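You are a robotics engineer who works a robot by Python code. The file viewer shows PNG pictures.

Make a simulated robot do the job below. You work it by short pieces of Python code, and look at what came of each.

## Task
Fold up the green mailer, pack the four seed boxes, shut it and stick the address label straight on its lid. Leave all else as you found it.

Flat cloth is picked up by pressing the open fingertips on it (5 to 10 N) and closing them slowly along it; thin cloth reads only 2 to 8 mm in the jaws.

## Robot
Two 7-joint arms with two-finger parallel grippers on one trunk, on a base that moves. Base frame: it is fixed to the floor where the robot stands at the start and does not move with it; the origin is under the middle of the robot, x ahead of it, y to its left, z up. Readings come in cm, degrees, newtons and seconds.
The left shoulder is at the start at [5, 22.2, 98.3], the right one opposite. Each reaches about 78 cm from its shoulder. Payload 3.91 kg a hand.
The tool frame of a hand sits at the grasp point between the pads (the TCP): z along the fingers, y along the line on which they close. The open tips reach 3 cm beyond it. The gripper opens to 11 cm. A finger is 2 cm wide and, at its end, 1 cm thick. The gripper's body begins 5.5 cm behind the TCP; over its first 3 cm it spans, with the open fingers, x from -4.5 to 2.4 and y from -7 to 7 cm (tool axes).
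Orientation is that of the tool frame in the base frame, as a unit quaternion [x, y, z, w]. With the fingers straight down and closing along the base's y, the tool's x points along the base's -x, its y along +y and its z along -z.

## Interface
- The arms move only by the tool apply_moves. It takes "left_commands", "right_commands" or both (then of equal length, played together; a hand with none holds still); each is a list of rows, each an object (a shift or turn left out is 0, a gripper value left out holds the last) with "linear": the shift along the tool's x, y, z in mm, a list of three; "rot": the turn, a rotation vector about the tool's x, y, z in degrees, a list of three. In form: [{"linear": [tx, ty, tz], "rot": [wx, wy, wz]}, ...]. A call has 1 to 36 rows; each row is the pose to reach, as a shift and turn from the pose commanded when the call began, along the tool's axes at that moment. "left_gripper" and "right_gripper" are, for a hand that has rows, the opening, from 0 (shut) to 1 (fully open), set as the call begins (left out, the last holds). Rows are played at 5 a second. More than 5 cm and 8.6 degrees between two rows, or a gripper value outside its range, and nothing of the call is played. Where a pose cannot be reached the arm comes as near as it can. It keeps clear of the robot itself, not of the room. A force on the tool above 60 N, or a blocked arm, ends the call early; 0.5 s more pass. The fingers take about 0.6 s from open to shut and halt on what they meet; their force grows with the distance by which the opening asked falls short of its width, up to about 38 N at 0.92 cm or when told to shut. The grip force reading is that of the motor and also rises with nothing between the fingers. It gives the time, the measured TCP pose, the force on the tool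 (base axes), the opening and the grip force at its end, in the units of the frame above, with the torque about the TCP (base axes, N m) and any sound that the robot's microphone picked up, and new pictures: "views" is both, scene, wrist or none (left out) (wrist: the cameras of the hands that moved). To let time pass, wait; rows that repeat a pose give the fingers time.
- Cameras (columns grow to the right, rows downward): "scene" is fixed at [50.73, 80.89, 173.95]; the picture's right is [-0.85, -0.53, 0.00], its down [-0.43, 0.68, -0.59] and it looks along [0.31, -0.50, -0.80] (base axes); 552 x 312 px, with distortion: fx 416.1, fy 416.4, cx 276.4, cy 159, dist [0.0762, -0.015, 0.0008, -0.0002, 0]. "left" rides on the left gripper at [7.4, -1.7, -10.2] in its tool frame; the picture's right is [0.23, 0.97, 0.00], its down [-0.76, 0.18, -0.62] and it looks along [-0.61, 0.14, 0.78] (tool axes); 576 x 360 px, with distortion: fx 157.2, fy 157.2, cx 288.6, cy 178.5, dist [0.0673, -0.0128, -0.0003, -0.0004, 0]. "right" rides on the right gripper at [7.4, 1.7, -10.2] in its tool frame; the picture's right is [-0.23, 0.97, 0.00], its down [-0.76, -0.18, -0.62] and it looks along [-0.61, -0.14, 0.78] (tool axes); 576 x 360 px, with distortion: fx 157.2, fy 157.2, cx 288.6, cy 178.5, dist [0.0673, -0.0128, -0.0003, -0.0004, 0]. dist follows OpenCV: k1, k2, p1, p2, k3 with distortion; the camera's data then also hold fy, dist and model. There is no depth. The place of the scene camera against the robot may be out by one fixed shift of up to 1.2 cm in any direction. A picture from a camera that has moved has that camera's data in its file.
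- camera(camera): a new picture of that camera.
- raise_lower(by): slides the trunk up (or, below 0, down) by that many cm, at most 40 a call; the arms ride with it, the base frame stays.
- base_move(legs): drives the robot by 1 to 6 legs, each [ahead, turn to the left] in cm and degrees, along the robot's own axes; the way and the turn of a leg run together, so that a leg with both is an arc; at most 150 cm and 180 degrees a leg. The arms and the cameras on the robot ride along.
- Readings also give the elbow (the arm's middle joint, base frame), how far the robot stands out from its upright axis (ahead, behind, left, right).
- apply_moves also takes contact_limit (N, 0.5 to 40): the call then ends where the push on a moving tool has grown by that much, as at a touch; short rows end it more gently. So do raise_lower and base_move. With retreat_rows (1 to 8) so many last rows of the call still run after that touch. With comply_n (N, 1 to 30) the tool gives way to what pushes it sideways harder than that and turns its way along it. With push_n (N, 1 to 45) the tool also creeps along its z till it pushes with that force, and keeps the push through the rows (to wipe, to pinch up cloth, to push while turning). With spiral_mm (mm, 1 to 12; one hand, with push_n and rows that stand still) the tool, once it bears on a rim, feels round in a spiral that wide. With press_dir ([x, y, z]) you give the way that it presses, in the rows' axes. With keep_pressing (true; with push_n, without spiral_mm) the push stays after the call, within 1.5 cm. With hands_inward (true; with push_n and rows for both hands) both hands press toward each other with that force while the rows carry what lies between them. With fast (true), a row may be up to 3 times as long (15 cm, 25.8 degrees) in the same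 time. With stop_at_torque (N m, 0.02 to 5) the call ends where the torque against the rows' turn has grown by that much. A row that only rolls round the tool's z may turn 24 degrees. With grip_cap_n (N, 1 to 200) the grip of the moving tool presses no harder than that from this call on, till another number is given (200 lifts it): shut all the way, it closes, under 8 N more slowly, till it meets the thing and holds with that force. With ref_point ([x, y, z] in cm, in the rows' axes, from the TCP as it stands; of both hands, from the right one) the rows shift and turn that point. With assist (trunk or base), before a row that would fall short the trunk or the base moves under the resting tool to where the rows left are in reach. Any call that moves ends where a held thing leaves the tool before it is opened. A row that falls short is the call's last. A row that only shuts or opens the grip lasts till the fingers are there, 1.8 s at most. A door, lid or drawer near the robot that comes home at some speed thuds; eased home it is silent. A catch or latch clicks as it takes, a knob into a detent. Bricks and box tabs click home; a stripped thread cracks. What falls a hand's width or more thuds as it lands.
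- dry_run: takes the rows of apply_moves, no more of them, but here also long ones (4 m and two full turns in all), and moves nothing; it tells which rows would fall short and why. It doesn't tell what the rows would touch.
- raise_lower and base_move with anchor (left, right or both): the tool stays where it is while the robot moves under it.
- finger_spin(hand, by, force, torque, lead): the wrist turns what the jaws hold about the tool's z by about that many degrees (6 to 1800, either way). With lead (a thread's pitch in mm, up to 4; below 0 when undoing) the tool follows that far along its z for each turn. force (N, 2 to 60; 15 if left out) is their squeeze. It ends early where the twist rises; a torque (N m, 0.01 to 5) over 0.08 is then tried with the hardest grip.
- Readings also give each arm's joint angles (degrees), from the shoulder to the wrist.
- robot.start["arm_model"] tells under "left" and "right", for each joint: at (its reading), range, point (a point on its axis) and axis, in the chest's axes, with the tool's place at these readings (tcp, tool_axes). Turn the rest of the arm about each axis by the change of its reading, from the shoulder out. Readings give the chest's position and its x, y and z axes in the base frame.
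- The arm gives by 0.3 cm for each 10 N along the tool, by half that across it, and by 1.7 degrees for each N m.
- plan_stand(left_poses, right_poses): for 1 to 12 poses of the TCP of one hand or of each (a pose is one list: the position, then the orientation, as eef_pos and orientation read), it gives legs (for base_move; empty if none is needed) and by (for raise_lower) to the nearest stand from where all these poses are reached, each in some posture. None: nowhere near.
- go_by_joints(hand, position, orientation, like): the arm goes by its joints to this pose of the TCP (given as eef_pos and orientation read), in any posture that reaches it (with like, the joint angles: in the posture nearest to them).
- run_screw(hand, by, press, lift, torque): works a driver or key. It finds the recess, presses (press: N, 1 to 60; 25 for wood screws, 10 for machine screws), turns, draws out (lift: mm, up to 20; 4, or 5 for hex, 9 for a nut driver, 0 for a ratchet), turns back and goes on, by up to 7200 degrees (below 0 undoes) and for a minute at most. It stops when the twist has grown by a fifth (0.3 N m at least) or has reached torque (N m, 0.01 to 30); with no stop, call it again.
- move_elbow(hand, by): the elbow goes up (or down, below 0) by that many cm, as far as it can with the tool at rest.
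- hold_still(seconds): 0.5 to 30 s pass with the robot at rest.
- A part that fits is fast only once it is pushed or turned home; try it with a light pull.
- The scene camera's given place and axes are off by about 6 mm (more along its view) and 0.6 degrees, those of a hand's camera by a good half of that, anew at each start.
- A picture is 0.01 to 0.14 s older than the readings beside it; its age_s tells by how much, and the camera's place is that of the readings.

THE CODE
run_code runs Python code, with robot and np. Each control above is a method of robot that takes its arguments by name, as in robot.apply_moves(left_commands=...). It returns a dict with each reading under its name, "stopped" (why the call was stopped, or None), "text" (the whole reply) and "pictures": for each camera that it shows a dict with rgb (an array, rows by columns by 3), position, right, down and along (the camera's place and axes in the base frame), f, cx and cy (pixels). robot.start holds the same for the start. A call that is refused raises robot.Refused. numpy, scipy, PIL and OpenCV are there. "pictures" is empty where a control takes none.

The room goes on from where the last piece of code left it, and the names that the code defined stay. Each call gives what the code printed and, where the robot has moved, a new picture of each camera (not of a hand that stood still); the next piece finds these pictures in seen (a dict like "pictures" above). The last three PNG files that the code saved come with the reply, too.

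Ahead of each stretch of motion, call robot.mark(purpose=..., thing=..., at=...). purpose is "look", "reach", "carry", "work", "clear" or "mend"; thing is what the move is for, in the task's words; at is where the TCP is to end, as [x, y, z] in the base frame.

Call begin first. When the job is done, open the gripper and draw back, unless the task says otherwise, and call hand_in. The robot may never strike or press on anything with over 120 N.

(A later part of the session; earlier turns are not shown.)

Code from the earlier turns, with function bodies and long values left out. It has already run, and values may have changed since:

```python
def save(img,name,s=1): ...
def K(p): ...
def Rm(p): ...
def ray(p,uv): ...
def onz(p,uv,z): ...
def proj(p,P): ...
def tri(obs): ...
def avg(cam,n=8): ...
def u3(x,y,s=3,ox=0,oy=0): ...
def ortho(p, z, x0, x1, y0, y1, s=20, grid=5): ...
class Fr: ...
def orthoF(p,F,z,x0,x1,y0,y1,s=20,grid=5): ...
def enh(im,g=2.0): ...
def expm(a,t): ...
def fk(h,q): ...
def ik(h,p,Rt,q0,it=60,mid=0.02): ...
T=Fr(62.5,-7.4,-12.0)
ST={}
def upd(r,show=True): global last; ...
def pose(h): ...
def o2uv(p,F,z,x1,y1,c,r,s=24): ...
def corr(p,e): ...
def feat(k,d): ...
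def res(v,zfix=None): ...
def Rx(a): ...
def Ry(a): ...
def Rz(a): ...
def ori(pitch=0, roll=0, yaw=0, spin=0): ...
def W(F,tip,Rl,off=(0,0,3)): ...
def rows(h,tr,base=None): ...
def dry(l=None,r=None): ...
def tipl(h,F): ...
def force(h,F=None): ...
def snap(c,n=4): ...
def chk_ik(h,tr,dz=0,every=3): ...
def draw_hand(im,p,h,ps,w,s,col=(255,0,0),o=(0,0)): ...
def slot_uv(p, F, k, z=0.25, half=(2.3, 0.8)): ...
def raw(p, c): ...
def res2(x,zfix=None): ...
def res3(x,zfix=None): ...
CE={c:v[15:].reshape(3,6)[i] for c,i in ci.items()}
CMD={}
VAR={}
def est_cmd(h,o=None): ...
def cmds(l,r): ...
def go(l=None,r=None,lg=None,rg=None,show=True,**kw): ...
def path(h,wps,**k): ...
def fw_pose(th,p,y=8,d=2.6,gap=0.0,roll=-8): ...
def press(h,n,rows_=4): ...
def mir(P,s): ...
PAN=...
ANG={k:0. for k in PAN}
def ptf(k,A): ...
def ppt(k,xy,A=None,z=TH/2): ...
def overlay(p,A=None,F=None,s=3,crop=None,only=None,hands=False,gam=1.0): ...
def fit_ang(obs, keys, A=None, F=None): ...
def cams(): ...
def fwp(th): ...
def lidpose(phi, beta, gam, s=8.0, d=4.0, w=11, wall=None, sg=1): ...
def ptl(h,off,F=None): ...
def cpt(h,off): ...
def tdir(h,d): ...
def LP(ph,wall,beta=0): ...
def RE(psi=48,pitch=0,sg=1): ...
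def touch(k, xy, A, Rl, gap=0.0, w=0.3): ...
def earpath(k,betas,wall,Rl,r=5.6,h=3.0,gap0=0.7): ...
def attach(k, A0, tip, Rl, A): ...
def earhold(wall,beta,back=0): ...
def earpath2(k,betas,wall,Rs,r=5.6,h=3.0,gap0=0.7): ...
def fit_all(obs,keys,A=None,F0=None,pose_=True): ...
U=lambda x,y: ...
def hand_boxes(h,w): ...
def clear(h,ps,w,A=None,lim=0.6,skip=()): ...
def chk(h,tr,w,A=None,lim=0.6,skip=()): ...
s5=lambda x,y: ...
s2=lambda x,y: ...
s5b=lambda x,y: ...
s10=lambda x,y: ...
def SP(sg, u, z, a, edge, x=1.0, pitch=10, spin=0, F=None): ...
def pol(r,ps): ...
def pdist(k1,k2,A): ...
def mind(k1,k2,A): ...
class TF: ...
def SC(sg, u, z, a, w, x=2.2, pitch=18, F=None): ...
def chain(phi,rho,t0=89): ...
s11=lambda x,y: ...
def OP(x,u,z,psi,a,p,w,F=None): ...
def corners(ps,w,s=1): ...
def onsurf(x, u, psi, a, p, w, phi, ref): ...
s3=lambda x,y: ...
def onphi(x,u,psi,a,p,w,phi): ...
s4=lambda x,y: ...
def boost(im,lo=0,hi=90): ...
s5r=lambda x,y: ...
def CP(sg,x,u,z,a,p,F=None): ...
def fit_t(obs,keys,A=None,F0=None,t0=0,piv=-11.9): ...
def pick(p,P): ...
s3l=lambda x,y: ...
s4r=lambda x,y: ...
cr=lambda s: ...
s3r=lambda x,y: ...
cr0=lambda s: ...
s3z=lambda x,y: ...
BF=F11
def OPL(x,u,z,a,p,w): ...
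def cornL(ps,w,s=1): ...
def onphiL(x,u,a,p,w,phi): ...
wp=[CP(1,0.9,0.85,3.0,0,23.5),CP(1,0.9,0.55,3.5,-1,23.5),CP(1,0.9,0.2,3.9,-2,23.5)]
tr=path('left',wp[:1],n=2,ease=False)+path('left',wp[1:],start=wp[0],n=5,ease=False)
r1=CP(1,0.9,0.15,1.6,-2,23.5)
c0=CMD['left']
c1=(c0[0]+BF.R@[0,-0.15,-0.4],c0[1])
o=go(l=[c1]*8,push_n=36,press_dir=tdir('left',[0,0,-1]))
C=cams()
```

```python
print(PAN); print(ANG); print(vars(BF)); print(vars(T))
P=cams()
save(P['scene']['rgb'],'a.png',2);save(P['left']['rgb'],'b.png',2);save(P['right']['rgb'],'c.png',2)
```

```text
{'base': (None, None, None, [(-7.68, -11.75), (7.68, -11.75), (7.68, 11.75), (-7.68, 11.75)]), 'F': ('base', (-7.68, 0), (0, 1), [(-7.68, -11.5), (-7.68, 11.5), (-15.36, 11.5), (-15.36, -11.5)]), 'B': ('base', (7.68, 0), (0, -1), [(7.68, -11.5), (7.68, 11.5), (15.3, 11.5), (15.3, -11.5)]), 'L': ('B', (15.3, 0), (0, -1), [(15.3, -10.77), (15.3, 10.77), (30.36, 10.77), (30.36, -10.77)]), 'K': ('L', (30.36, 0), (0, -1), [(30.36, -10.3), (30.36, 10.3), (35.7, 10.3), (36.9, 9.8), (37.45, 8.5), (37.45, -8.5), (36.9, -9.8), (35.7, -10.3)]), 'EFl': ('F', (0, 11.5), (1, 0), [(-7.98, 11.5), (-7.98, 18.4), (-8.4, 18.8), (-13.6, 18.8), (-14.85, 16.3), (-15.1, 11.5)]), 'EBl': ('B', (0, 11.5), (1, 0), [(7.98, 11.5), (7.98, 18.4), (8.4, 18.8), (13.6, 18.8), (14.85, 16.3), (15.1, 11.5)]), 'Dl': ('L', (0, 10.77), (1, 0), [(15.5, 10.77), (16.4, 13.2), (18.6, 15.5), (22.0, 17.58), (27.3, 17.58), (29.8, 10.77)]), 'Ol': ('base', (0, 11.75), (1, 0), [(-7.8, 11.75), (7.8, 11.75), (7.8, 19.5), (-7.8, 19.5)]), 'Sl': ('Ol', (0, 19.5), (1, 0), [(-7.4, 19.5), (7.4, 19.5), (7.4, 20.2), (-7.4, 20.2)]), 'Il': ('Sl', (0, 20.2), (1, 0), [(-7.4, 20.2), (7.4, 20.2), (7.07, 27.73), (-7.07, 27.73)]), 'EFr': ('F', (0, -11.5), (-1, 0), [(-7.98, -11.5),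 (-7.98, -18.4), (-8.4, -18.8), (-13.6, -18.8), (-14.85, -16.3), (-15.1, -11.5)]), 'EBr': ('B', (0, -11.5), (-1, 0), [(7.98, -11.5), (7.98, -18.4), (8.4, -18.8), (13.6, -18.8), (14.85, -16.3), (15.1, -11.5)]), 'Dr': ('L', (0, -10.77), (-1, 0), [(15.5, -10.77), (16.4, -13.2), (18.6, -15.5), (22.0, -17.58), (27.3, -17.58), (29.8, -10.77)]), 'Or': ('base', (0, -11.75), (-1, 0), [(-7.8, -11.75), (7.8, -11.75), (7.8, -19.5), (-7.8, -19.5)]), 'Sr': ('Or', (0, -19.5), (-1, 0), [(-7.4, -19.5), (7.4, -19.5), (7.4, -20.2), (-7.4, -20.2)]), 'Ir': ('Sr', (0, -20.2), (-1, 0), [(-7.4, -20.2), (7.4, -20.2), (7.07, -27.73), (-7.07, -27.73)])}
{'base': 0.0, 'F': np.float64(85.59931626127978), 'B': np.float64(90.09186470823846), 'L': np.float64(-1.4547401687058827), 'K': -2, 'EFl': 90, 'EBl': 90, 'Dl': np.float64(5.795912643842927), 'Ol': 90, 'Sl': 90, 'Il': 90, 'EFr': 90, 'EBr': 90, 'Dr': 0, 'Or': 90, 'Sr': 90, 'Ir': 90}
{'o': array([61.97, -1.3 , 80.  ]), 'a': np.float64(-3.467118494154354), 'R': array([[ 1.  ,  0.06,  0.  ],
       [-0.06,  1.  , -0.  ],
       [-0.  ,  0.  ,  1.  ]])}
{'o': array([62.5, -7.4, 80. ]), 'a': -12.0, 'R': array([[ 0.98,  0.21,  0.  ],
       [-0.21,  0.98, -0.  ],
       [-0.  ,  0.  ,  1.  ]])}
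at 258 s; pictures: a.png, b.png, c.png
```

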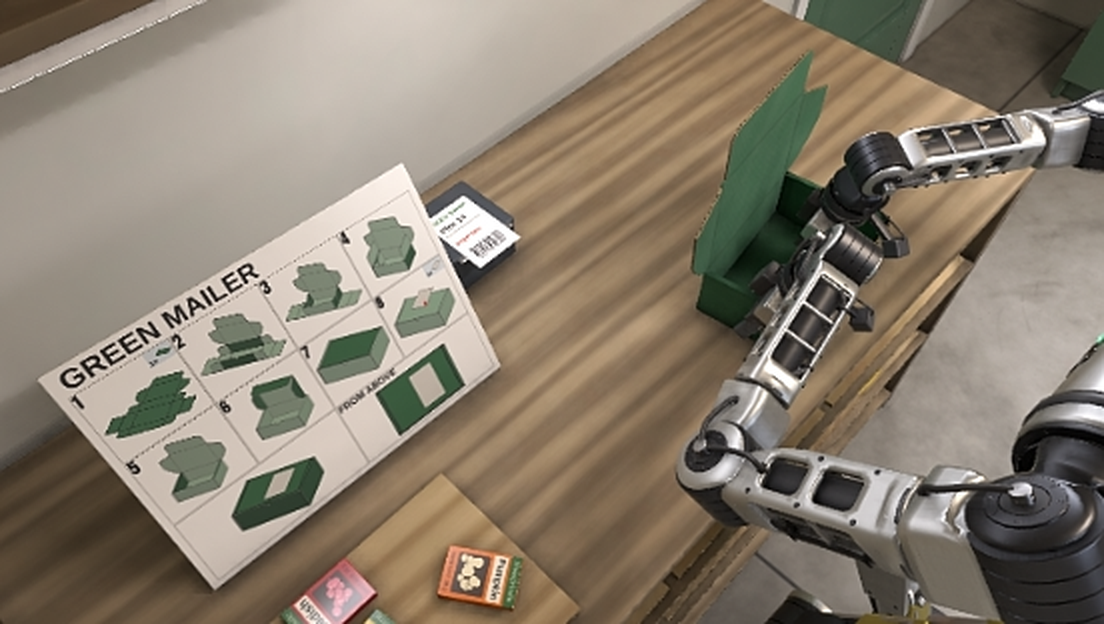

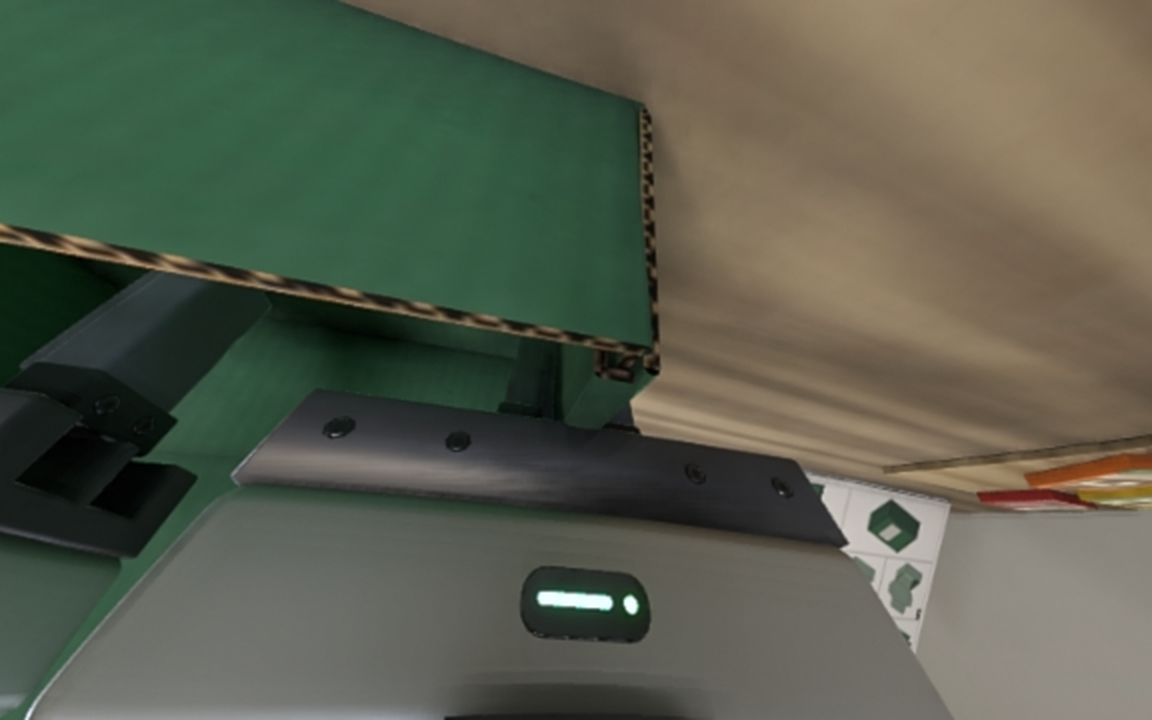

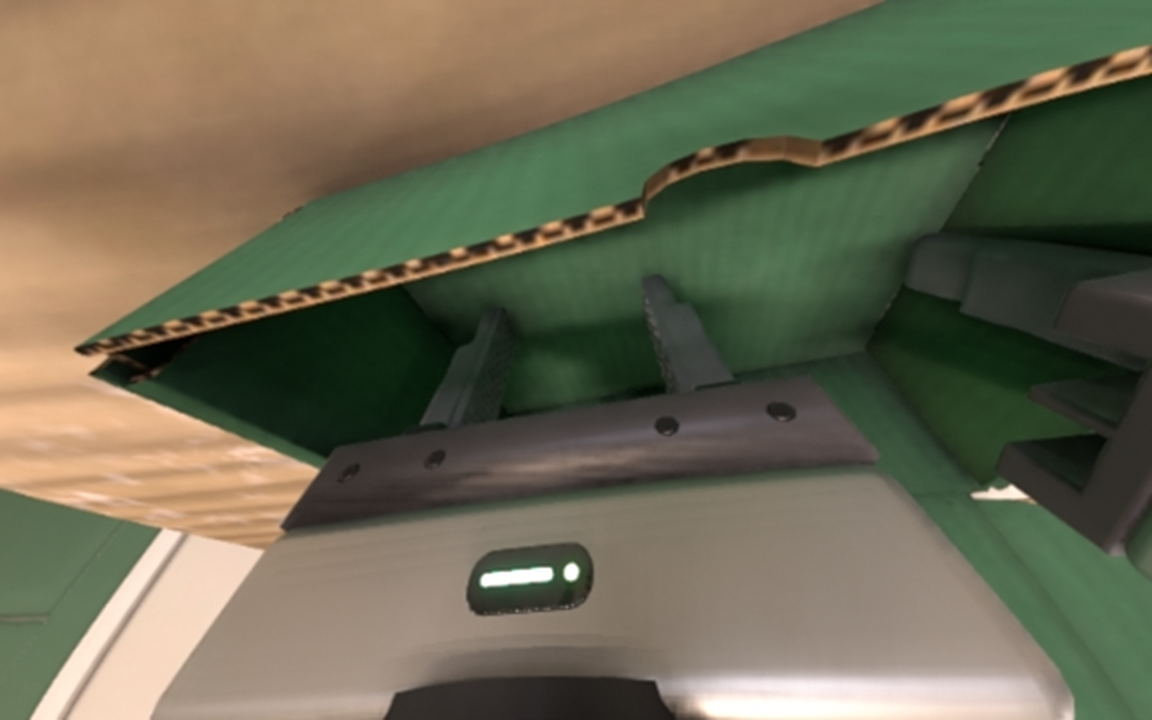

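```python
ps=snap('scene',16)
save(ps['rgb'][70:300,10:270],'a.png',5)
save(ps['rgb'][225:312,130:300],'b.png',7)
print(ST['left_eef_pos'],ST['right_eef_pos'],ST['left_joint angles'],ST['right_joint angles'])
print(ST.keys())
print(last['text'])
```

```text
[62.38, 10.28, 83.58] [60.55, -4.97, 83.45] [48.5, 7.8, -71.3, 98.1, 26.5, -103.6, 83.5] [58.0, 42.7, -73.7, 105.7, -121.8, 83.5, -129.2]
dict_keys(['stopped', 'clock', 'left_eef_pos', 'left_orientation', 'left_wrist_force', 'left_wrist_torque', 'left_gripper_width', 'left_grasp_force', 'left_joint angles', 'left_elbow', 'right_eef_pos', 'right_orientation', 'right_wrist_force', 'right_wrist_torque', 'right_gripper_width', 'right_grasp_force', 'right_joint angles', 'right_elbow', 'trunk travel left (down, up)', 'robot x, y, heading', 'stands out', 'chest position', 'chest axes', 'arm_model', "left joints allow a turn about the tool's z of", "right joints allow a turn about the tool's z of", 'stopped in row 9 (right hand)', 'right_still pressing with', 'left_mean force', 'left_still pressing with', 'right_mean force', 'stopped in row 8 (left hand)', 'stopped in row 7 (left hand)', 'stopped in row 10 (left hand)', 'stopped in row 11 (right hand)', 'stopped in row 8 (right hand)', 'heard', 'stopped in row 11 (left hand)'])
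clock: 257.9
left_eef_pos: [62.38, 10.28, 83.58]
left_orientation: [0.033, 0.98, -0.001, 0.197]
left_wrist_force: [-1.8, 6.3, 35.3]
left_mean force: [-0.95, 4.77, 29.46]
left_wrist_torque: [-0.42, 0.99, -0.27]
left_gripper_width: 0.96
left_grasp_force: 10.0
left_joint angles: [48.5, 7.8, -71.3, 98.1, 26.5, -103.6, 83.5]
left_elbow: [55.28, 39.06, 95.24]
right_eef_pos: [60.55, -4.97, 83.45]
right_orientation: [0.05, 0.994, -0.005, 0.092]
right_wrist_force: [0.1, -1.4, 24.1]
right_mean force: [-0.91, -1.44, 24.07]
right_still pressing with: 25
right_wrist_torque: [-0.09, 0.12, 0.05]
right_gripper_width: 6.46
right_grasp_force: 0.0
right_joint angles: [58.0, 42.7, -73.7, 105.7, -121.8, 83.5, -129.2]
right_elbow: [35.42, -23.65, 102.6]
left joints allow a turn about the tool's z of: [290.0, -110.0]
trunk travel left (down, up): [-38.6, 9.7]
robot x, y, heading: [22.1, 22.32, -15.1]
stands out: [47.8, 29.3, 30.0, 47.6]
chest position: [21.9, 22.48, 114.37]
chest axes: [[0.966, -0.2586, 0.0043], [0.2586, 0.966, -0.0013], [-0.0039, 0.0023, 1.0]]
at 258 s; pictures: a.png, b.png
```

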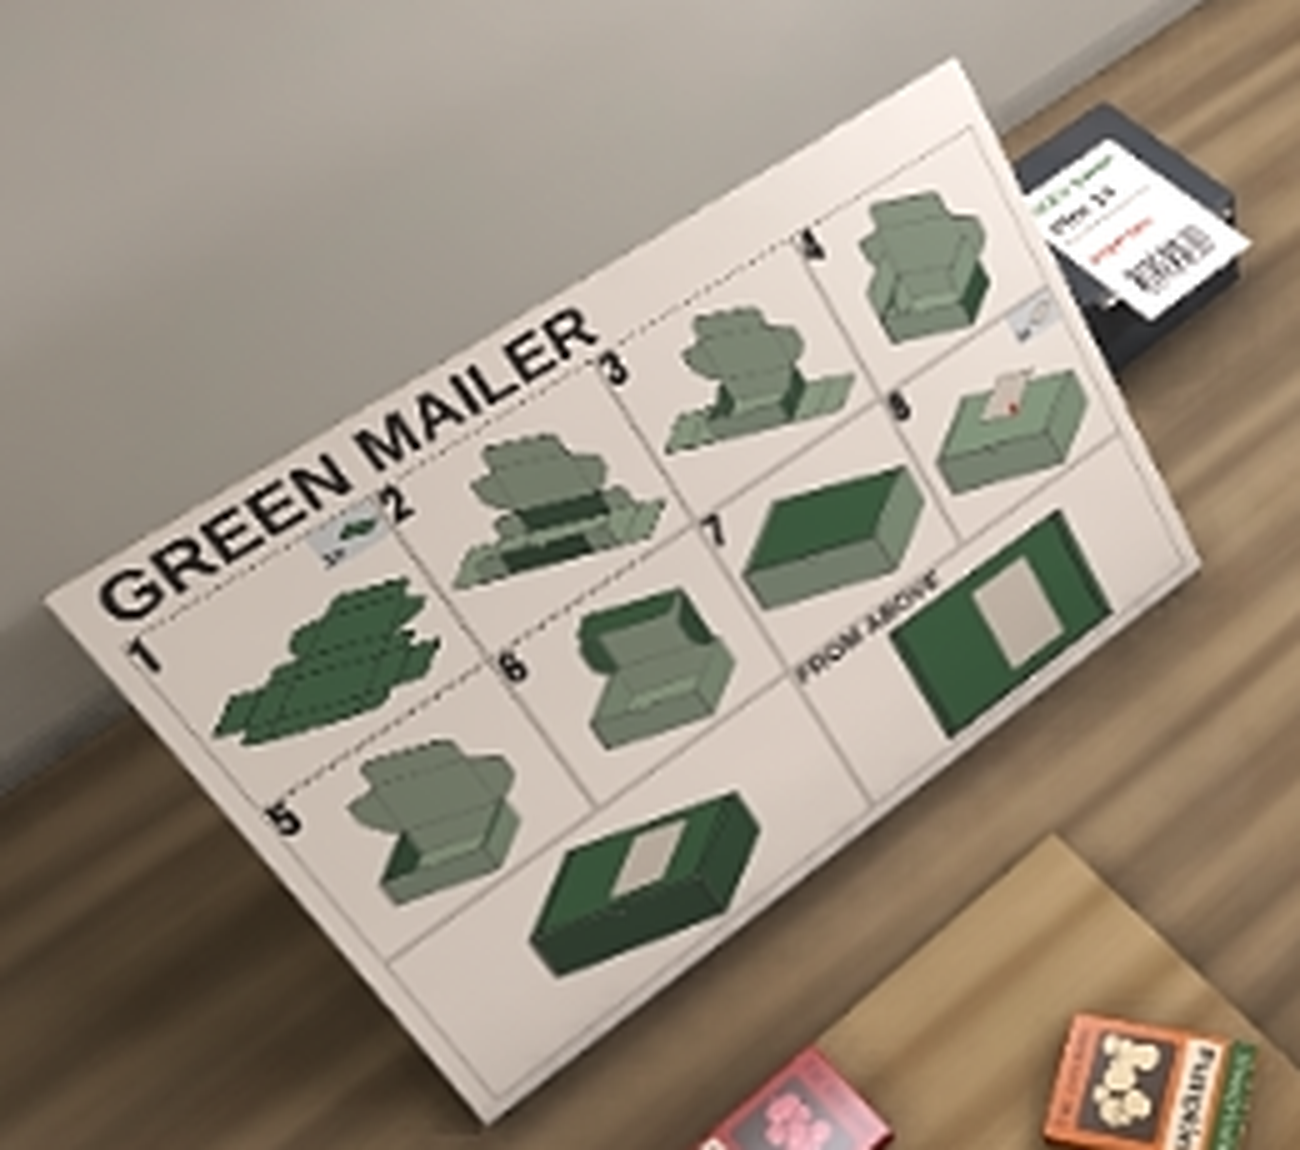

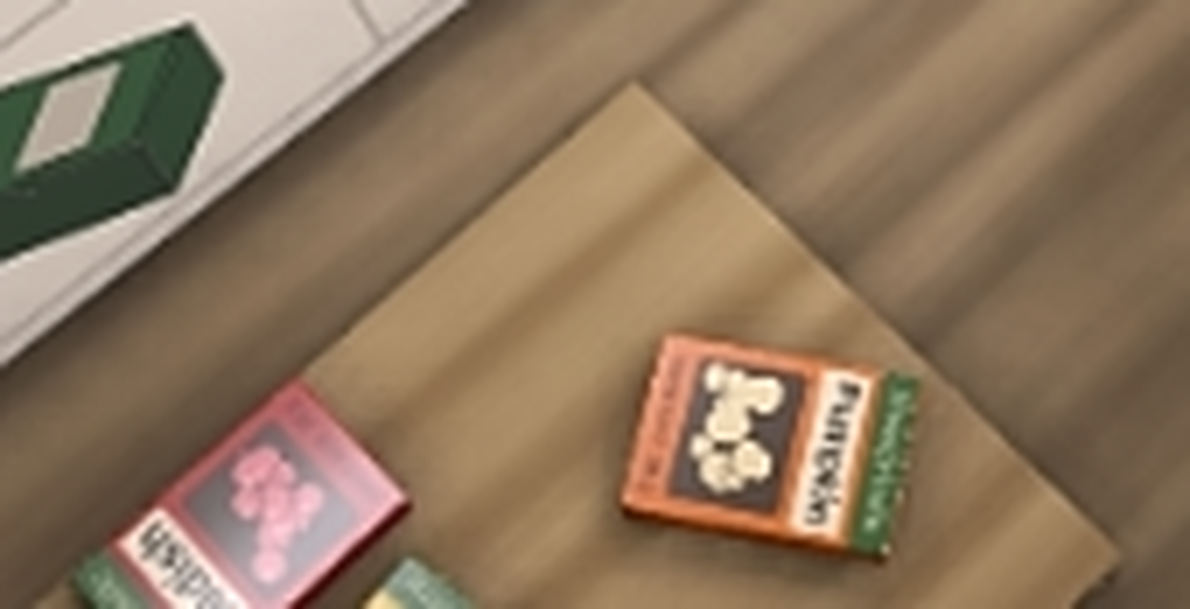

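```python
def cp(x,y): return (130+(x+.5)/7-.5,225+(y+.5)/7-.5)
orc=[cp(667,336),cp(917,377),cp(885,553),cp(622,508)]
rdc=[cp(297,381),cp(411,502),cp(74,572)]
brd=[cp(634,82),cp(1121,549)]
for z in (2.5,3.0,3.5):
    Q=np.array([T.l(onz(ps,u,80+z)) for u in orc]);print(z,Q[:,:2].round(2).tolist(),np.linalg.norm(Q-np.roll(Q,-1,0),axis=1).round(2),Q.mean(0))
    Q=np.array([T.l(onz(ps,u,80+z)) for u in rdc]);print('  red',Q[:,:2].round(2).tolist())
print([T.l(onz(ps,u,81)).round(2) for u in brd])
pl=snap('left',16)
save(pl['rgb'][200:280,430:576],'a.png',8)
print(T.l(pl['position']))
for h in('left','right'):
    print(h,BF.l(CMD[h][0]),BF.l(pose(h)[0]))
```

```text
2.5 [[2.59, 66.16], [-4.16, 61.53], [-7.35, 66.05], [-0.49, 70.75]] [8.19 5.54 8.31 5.53] [-2.35 66.12  2.5 ]
  red [[9.98, 75.22], [4.37, 75.12], [10.12, 83.43]]
3.0 [[2.41, 66.26], [-4.3, 61.65], [-7.47, 66.15], [-0.65, 70.82]] [8.15 5.51 8.26 5.5 ] [-2.5  66.22  3.  ]
  red [[9.76, 75.27], [4.18, 75.17], [9.9, 83.43]]
3.5 [[2.24, 66.35], [-4.44, 61.77], [-7.6, 66.25], [-0.81, 70.89]] [8.1  5.48 8.22 5.47] [-2.65 66.31  3.5 ]
  red [[9.54, 75.31], [3.99, 75.21], [9.68, 83.43]]
[array([10.71, 60.66,  1.  ]), array([-12.2 ,  60.55,   1.  ])]
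[-14.76  14.31  10.2 ]
left [-0.11 11.51  2.76] [-0.29 11.58  3.58]
right [-1.13 -3.73  2.74] [-1.19 -3.75  3.45]
at 258 s; pictures: a.png
```

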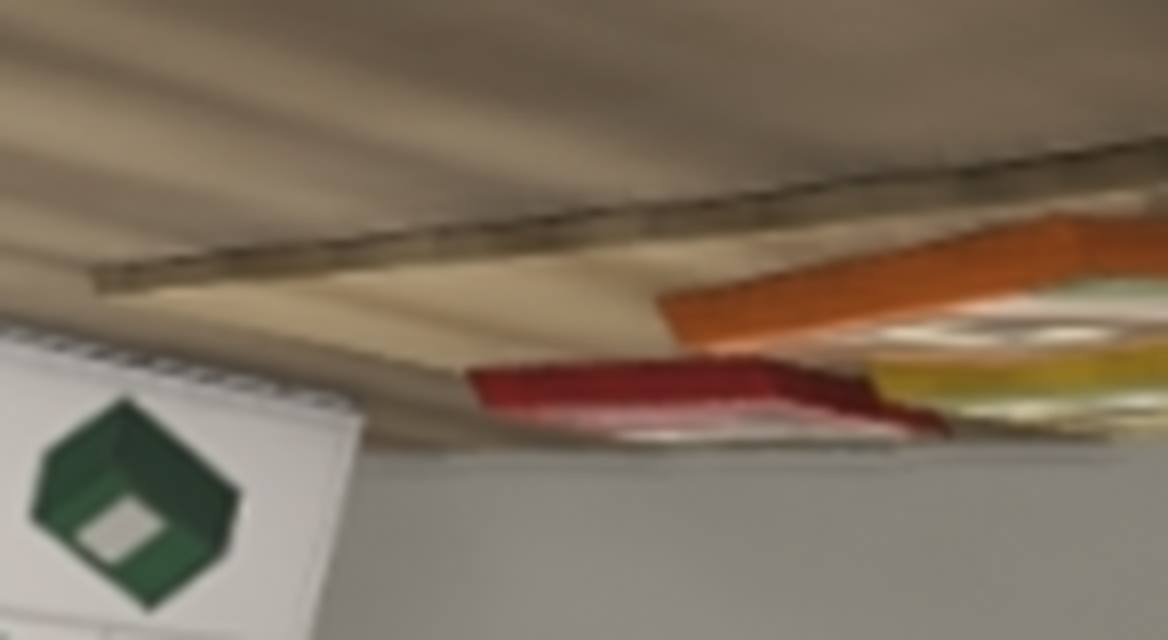

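```python
def cl(x,y): return (430+(x+.5)/8-.5,200+(y+.5)/8-.5)
for nm,a,b,c in[('or0',orc[0],cl(680,345),cl(657,298)),('or1',orc[1],cl(1085,275),cl(1060,215)),('board',brd[0],cl(97,293),cl(92,268)),('red0',rdc[0],cl(483,408),cl(468,372)),('red1',rdc[1],cl(778,398),cl(760,358))]:
    X,e=tri([(ps,a),(pl,b)]);Xl=T.l(X)
    d=ray(pl,c);o=np.array(pl['position']);s=np.linalg.norm((X-o)[:2])/np.linalg.norm(d[:2]);Y=T.l(o+d*s)
    print(nm,Xl.round(2),np.round(e,2),'bottom',Y.round(2))
print(CE)
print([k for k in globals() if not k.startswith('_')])
```

```text
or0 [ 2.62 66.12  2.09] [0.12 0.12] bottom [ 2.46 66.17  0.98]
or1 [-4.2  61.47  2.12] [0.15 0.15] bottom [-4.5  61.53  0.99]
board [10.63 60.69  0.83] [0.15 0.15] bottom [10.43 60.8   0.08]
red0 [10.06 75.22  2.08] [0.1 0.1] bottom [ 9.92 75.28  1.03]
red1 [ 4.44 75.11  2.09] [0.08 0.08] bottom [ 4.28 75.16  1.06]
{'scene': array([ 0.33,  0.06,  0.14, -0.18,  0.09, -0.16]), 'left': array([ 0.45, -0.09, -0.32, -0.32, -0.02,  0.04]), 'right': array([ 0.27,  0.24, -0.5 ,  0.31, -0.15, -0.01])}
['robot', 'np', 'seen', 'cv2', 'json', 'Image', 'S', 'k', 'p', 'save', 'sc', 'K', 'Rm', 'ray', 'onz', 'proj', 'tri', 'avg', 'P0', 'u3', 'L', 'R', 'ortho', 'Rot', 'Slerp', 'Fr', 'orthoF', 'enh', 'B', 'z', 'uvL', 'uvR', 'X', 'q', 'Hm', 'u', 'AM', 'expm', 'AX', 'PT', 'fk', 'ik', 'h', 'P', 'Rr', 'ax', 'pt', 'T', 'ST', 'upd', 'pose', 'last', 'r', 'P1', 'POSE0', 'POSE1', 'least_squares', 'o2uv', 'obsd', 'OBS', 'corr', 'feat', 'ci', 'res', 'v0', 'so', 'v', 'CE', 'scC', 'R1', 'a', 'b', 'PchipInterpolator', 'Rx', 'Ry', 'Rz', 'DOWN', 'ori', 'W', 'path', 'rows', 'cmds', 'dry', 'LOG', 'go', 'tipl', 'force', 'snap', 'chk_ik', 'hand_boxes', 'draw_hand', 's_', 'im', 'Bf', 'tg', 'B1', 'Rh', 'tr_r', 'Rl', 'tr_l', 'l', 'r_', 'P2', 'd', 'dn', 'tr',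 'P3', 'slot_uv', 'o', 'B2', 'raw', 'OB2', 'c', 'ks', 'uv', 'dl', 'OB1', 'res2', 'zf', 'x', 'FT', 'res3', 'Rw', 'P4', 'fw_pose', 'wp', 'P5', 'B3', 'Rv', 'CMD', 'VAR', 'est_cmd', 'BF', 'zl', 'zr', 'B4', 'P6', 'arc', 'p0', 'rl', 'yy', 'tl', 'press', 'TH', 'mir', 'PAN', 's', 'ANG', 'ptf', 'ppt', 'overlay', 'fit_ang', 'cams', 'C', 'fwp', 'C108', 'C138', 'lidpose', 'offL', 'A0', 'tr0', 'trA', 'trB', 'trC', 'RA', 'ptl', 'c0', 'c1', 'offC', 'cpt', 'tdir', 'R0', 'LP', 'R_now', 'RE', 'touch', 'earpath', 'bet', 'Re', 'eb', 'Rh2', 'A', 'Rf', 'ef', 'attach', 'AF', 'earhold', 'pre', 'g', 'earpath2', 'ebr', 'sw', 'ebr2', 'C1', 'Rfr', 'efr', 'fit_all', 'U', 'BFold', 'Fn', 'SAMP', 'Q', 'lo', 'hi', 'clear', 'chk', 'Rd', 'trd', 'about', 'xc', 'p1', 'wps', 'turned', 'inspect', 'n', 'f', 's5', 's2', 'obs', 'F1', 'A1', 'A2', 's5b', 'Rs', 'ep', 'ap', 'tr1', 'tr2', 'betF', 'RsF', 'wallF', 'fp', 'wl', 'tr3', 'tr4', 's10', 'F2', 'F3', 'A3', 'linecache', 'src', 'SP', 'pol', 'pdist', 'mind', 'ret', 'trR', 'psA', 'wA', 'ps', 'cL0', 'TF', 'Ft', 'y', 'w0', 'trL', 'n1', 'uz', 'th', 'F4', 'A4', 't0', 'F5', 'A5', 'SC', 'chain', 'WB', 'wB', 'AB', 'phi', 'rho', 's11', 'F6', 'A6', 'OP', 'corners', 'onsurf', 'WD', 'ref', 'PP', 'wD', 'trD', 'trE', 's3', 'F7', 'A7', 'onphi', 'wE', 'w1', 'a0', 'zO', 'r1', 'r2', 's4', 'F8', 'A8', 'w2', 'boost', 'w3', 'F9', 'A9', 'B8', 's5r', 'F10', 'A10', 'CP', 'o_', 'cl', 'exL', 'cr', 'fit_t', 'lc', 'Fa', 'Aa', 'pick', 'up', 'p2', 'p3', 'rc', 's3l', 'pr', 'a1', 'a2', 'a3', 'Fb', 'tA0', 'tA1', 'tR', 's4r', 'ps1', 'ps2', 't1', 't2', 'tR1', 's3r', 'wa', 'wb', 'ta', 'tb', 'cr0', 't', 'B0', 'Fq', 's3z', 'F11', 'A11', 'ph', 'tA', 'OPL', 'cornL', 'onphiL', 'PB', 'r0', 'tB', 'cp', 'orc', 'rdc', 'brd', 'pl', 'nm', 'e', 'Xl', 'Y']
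at 258 s; pictures: none, as the robot has not moved
```

```python
def AA(**k):
    A=dict(ANG);A.update(k);return A
def flap_pose(sg,de,lam,gam=30,s=10.0,d=3.0,F=None):
    k='Dl' if sg>0 else 'Dr'
    A0_=AA(B=90,L=0,Dl=90,Dr=90);tip0=ppt(k,(15.3+s,sg*(10.77+d)),A0_)
    tip,Rl=attach(k,A0_,tip0,ori(gam),AA(L=lam,Dl=de,Dr=de))
    return W(F or BF,tip,Rl)
def ikpath(h,tr,q0,dz=0,pr=True):
    c=np.array(ST['chest position'])+[0,0,dz];A=np.array(ST['chest axes']);q=np.array(q0,float);out=[];bad=0
    for i,(p,Rr) in enumerate(tr):
        q,e,er,pt=ik(h,A@(p-c),A@Rr,q,it=40);out.append(q.copy());bad=max(bad,e,er/3)
    return np.array(out),bad
for gam in (15,30,45):
  for dz in (0,9):
    for h,sg in(('left',1),('right',-1)):
        # run backwards from the end pose (near the present posture)
        tr=path(h,[flap_pose(sg,95,45,gam)],start=pose(h))+[flap_pose(sg,95,l_,gam) for l_ in np.linspace(45,0,8)]+[flap_pose(sg,de,0,gam) for de in np.linspace(95,0,14)]
        Q,bad=ikpath(h,tr,ST[h+'_joint angles'],dz)
        print(gam,dz,h,'bad %.1f'%bad,'end',Q[-22].round(),'mid',Q[-14].round(),'start',Q[-1].round())
```

```text
15 0 left bad 0.0 end [  87.   -5. -110.  113.   35. -114.  133.] mid [ 93.   9. -86.  88.  78. -96.  95.] start [ 91.  23. -83.  85.  94. -83. -17.]
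15 0 right bad 14.4 end [  -1.   55.  -16.  138. -164.   59. -131.] mid [  65.   40.  -46.   99. -117.  107. -143.] start [ 128.   39. -147.  113. -118.   31. -172.]
15 9 left bad 0.0 end [  44.    3.  -92.  104.  -16. -112.   99.] mid [  55.    0.  -55.   88.   33. -114.   76.] start [ 67.  20. -66.  85.  72. -89. -20.]
15 9 right bad 12.7 end [ -16.   20.   -1.  127. -164.   49. -171.] mid [  44.   32.  -32.   99. -136.  106. -152.] start [ 115.   40. -147.  106. -128.   24. -172.]
30 0 left bad 2.1 end [  35.   -1.  -83.  109.  -45. -113.   78.] mid [  34.  -23.  -33.  101.  -26. -115.   39.] start [  52.    8.  -26.   92.   56. -110.  -30.]
30 0 right bad 15.1 end [ -18.   18.    3.  136. -164.   42. -172.] mid [  46.   35.  -26.  113. -137.  107. -149.] start [ 123.   48. -147.  109. -126.   12. -172.]
30 9 left bad 0.0 end [  39.    1.  -97.   96.  -34. -112.  101.] mid [  46.   -2.  -57.   96.   10. -114.   72.] start [ 56.  26. -55.  91.  73. -80. -26.]
30 9 right bad 12.1 end [ -23.   21.   -1.  121. -164.   22. -172.] mid [  30.   30.  -22.  112. -149.   97. -156.] start [  78.   19. -147.    2. -164. -100. -120.]
45 0 left bad 0.0 end [  36.    0.  -91.  101.  -57. -112.   85.] mid [  33.  -20.  -43.  104.  -34. -115.   42.] start [ 44.  11. -19.  97.  63. -99. -34.]
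45 0 right bad 12.5 end [ -23.   19.    2.  128. -164.   14. -172.] mid [  33.   36.  -20.  124. -148.   94. -150.] start [  87.   20. -147.    2. -164. -112. -113.]
45 9 left bad 0.0 end [  35.   -1. -100.   85.  -52. -111.  103.] mid [  38.   -3.  -60.  101.  -13. -110.   69.] start [ 50.  33. -53.  94.  82. -65. -35.]
45 9 right bad 6.3 end [ -24.   21.   -4.  111. -164.   -4. -172.] mid [  17.   32.  -18.  120. -158.   81. -155.] start [  78.   20. -147.    2. -164. -104. -120.]
at 258 s; pictures: none, as the robot has not moved
```

```python
def flap_pose(sg,de,lam,gam=30,s=10.0,d=3.0,F=None,spin=None):
    k='Dl' if sg>0 else 'Dr'
    if spin is None: spin=0 if sg>0 else 180
    A0_=AA(B=90,L=0,Dl=90,Dr=90);tip0=ppt(k,(15.3+s,sg*(10.77+d)),A0_)
    tip,Rl=attach(k,A0_,tip0,ori(gam,0,0,spin),AA(L=lam,Dl=de,Dr=de))
    return W(F or BF,tip,Rl)
for gam in (15,25,35):
  for dz in (0,9):
    for h,sg in(('right',-1),('left',1)):
        tr=path(h,[flap_pose(sg,0,0,gam)],start=pose(h))+[flap_pose(sg,de,0,gam) for de in np.linspace(0,95,14)]+[flap_pose(sg,95,l_,gam) for l_ in np.linspace(0,45,8)]
        Q,bad=ikpath(h,tr,ST[h+'_joint angles'],dz)
        print(gam,dz,h,'bad %.1f'%bad,'start',Q[-22].round(),'mid',Q[-8].round(),'end',Q[-1].round())
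```

```text
15 0 right bad 0.0 start [ 84.  38. -69.  63. -87. 100. -76.] mid [  87.   48.  -78.   99. -100.   89.   43.] end [  -0.   55.  -16.  138. -164.   59.   49.]
15 0 left bad 0.0 start [ 81.  21. -68.  85.  84. -93. -17.] mid [  90.    8.  -81.   88.   74. -100.   94.] end [  91.   -6. -112.  113.   39. -112.  136.]
15 9 right bad 0.0 start [ 73.  38. -67.  63. -93.  92. -79.] mid [  71.   48.  -73.   99. -112.   84.   42.] end [ -16.   18.    0.  127. -163.   50.    6.]
15 9 left bad 0.0 start [ 72.  22. -73.  85.  78. -84. -19.] mid [ 74.   8. -79.  88.  59. -98.  92.] end [  68.   -3. -113.  104.   15. -112.  128.]
25 0 right bad 0.0 start [ 83.  39. -67.  57. -79.  99. -81.] mid [  84.   54.  -76.  109. -109.   83.   48.] end [ -14.   19.    3.  138. -163.   52.    9.]
25 0 left bad 0.0 start [ 76.  26. -64.  90.  85. -86. -19.] mid [  86.    8.  -80.   95.   62. -105.   98.] end [  94.  -14. -121.  110.   39. -115.  146.]
25 9 right bad 0.0 start [ 72.  38. -65.  56. -84.  92. -86.] mid [  66.   52.  -71.  108. -122.   77.   48.] end [ -21.   11.    3.  124. -159.   34.   -5.]
25 9 left bad 0.0 start [ 69.  28. -71.  90.  80. -75. -22.] mid [  70.    7.  -79.   94.   45. -103.   95.] end [  74.  -11. -126.   99.   20. -115.  140.]
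35 0 right bad 0.0 start [ 81.  39. -65.  51. -72. 100. -86.] mid [  78.   58.  -73.  117. -120.   77.   53.] end [ -20.   11.    5.  134. -160.   35.   -3.]
35 0 left bad 0.3 start [ 71.  32. -61.  94.  87. -77. -22.] mid [  80.    6.  -78.  100.   47. -111.   98.] end [  99.  -23. -131.  107.   44. -115.  156.]
35 9 right bad 0.1 start [ 71.  37. -63.  48. -76.  93. -93.] mid [  59.   56.  -68.  115. -134.   70.   53.] end [ -24.    8.    4.  119. -145.   18.  -23.]
35 9 left bad 0.0 start [ 66.  34. -71.  93.  85. -64. -27.] mid [  63.    6.  -77.   98.   29. -108.   94.] end [  42.   -0. -103.   93.  -34. -115.  105.]
at 258 s; pictures: none, as the robot has not moved
```

```python
def Wt(tip,Rl): return W(T,tip,Rl)
def ctip(h,F=None): return (F or BF).l(CMD[h][0]+3*CMD[h][1][:,2])
tl0=ctip('left');Rl0=BF.R.T@CMD['left'][1];tr0_=ctip('right');Rr0=BF.R.T@CMD['right'][1]
print(tl0,tr0_)
lA=[W(BF,tl0+[0.05,-0.03,0.5],Rl0),W(BF,tl0+[0.1,-0.1,1.1],Rl0),W(BF,tl0+[0.1,-0.15,2.0],Rl0)]
hov=Wt((-3.0,65.0,15),ori(0,0,34.4))
lB=path('left',[W(BF,(0.3,11.4,6.5),Rl0),W(BF,(-0.5,12.2,11),ori(20)),W(BF,(-0.5,19,14.5),ori(16,0,3)),Wt((-4.5,50,16),ori(4,0,27)),hov],start=lA[-1],v=3.6)
lt=lA+lB
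pk=flap_pose(-1,0,0,20);pk=(pk[0]-9*pk[1][:,2]+BF.R@[0,-6,0],pk[1])
rB=path('right',[W(BF,(-1.2,-3.8,6),Rr0),W(BF,(-1.8,-4.8,11.5),ori(8,0,-5)),W(BF,(-2,-14,17),ori(4,6,-35)),W(BF,(2,-22,24),ori(0,15,0,-70)),pk],v=3.2,w=7)
rt=[CMD['right']]*5+rB
print(len(lt),len(rt))
chk('left',lt,3.0,lim=0.5);print('--');chk('right',rt,4.0,lim=0.8,skip=('base',))
dry(lt,rt);
```

```text
[ 1.05 11.54 -0.01] [-0.58 -3.76 -0.21]
23 25
 row 0 [ 1.1 11.5  0.5] ['base/tip -0.1', 'EFl/carr -0.5', 'Ol/carr -0.9', 'Sl/carr -0.9', 'Il/carr -0.9', 'table 0.1']
 row 1 [ 1.1 11.4  1.1] ['base/tip 0.4', 'EFl/carr -0.1', 'Ol/carr -0.4', 'Sl/carr -0.5', 'Il/carr -0.5']
 row 2 [ 1.1 11.4  2. ] ['Ol/carr 0.3', 'Sl/carr 0.3', 'Il/carr 0.3']
--
 row 0 [-0.6 -3.8 -0.2] ['table -0.4']
 row 1 [-0.6 -3.8 -0.2] ['table -0.4']
 row 2 [-0.6 -3.8 -0.2] ['table -0.4']
 row 3 [-0.6 -3.8 -0.2] ['table -0.4']
 row 4 [-0.6 -3.8 -0.2] ['table -0.4']
dry: every row is in reach
at 258 s; pictures: scene
```

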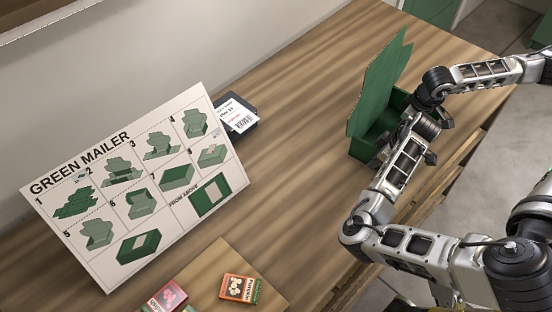

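```python
chk('left',lt[3:],7.5,lim=0.8);chk('right',rt[6:],6.5,lim=0.8,skip=('base',))
robot.mark(purpose='reach',thing='seed box (pumpkin)',at=hov[0].round(1).tolist())
o=go(lt,rt,lg=7.5)
print(tipl('left',T))
P=cams()
save(P['left']['rgb'],'a.png',2);save(overlay(P['scene'],s=4,crop=(300,10,480,200)),'b.png')
```

```text
t=263.5  
  ! left off target by [-0.41 -0.38  0.46] 1.7
  l tip [ 7.19 58.37 15.46] z [ 0.01  0.03 -1.  ] F [-0.2  0.2  0.3] mean None T [0.02 0.01 0.  ] w 7.5 g 0.1
  ! right off target by [ 0.46 -0.24 -0.81] 0.8
  r tip [  8.06 -23.08  25.41] z [-0.01  0.35 -0.94] F [ 0.1 -0.2 -0.2] mean None T [-0.02  0.04 -0.03] w 6.48 g 0.1
[-3.34 64.65 15.46]
at 264 s; pictures: scene, right, left, a.png, b.png
```

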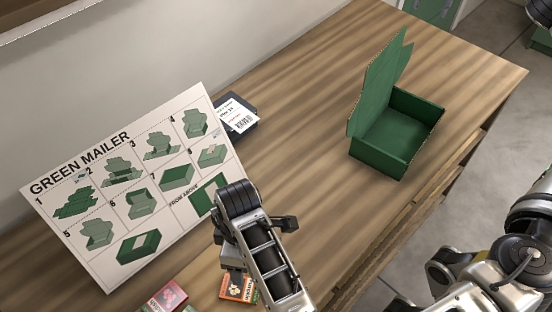

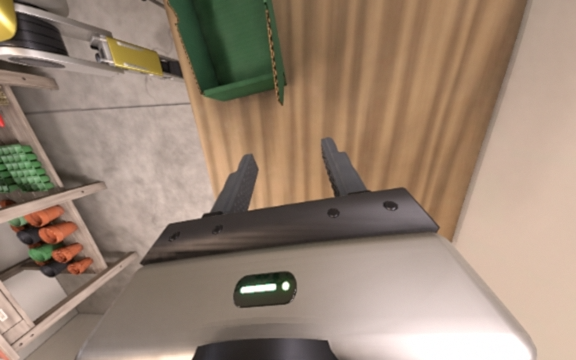

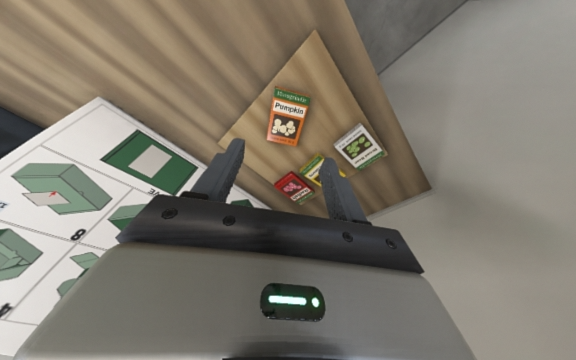

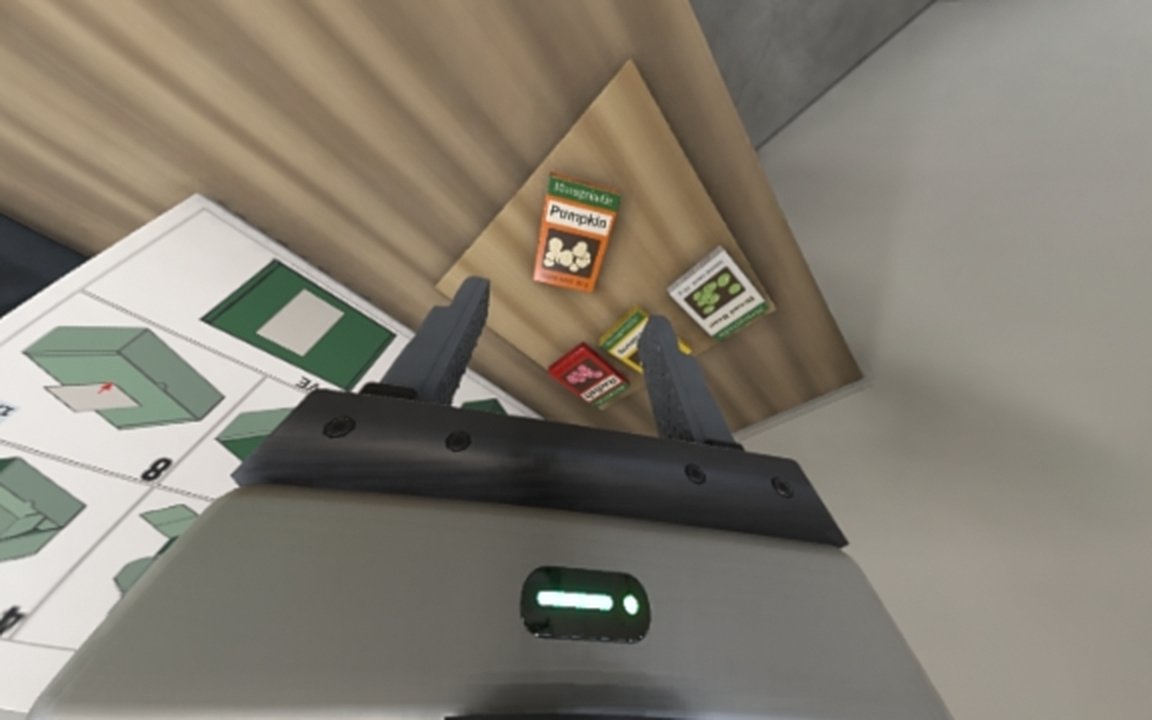

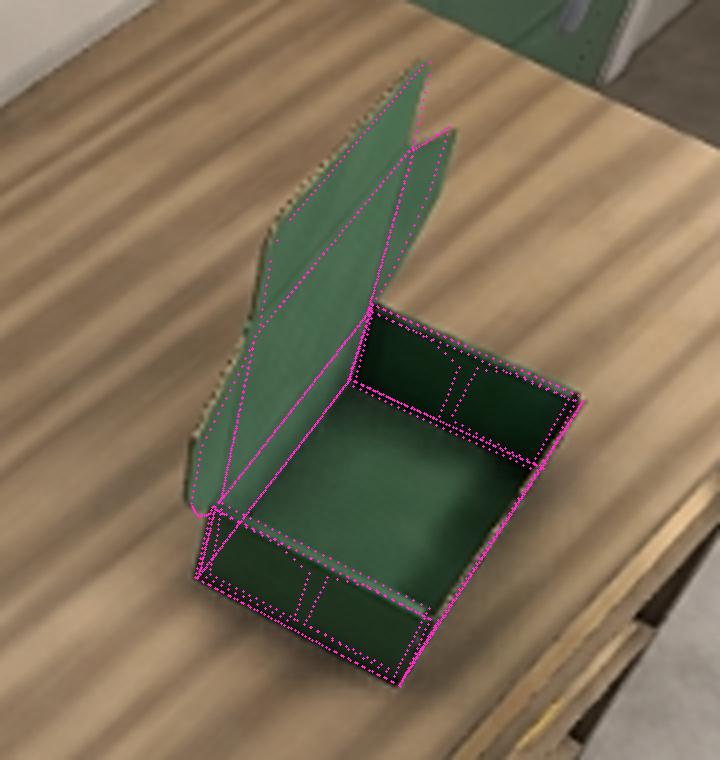

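```python
pl=snap('left',16);PL_seed=pl
im=orthoF(pl,T,2.1,-16,16,56,90,s=30,grid=5);save(im,'a.png')
im=orthoF(P['scene'],T,2.1,-16,16,56,90,s=30,grid=5);save(im,'b.png')
save(pl['rgb'][120:220,90:220],'c.png',8)
print(T.l(CMD['left'][0]),T.l(pose('left')[0]),VAR)
```

```text
[-3.21 64.74 18.28] [-3.35 64.57 18.46] {'left': 0.68, 'right': 0.68}
at 264 s; pictures: a.png, b.png, c.png
```

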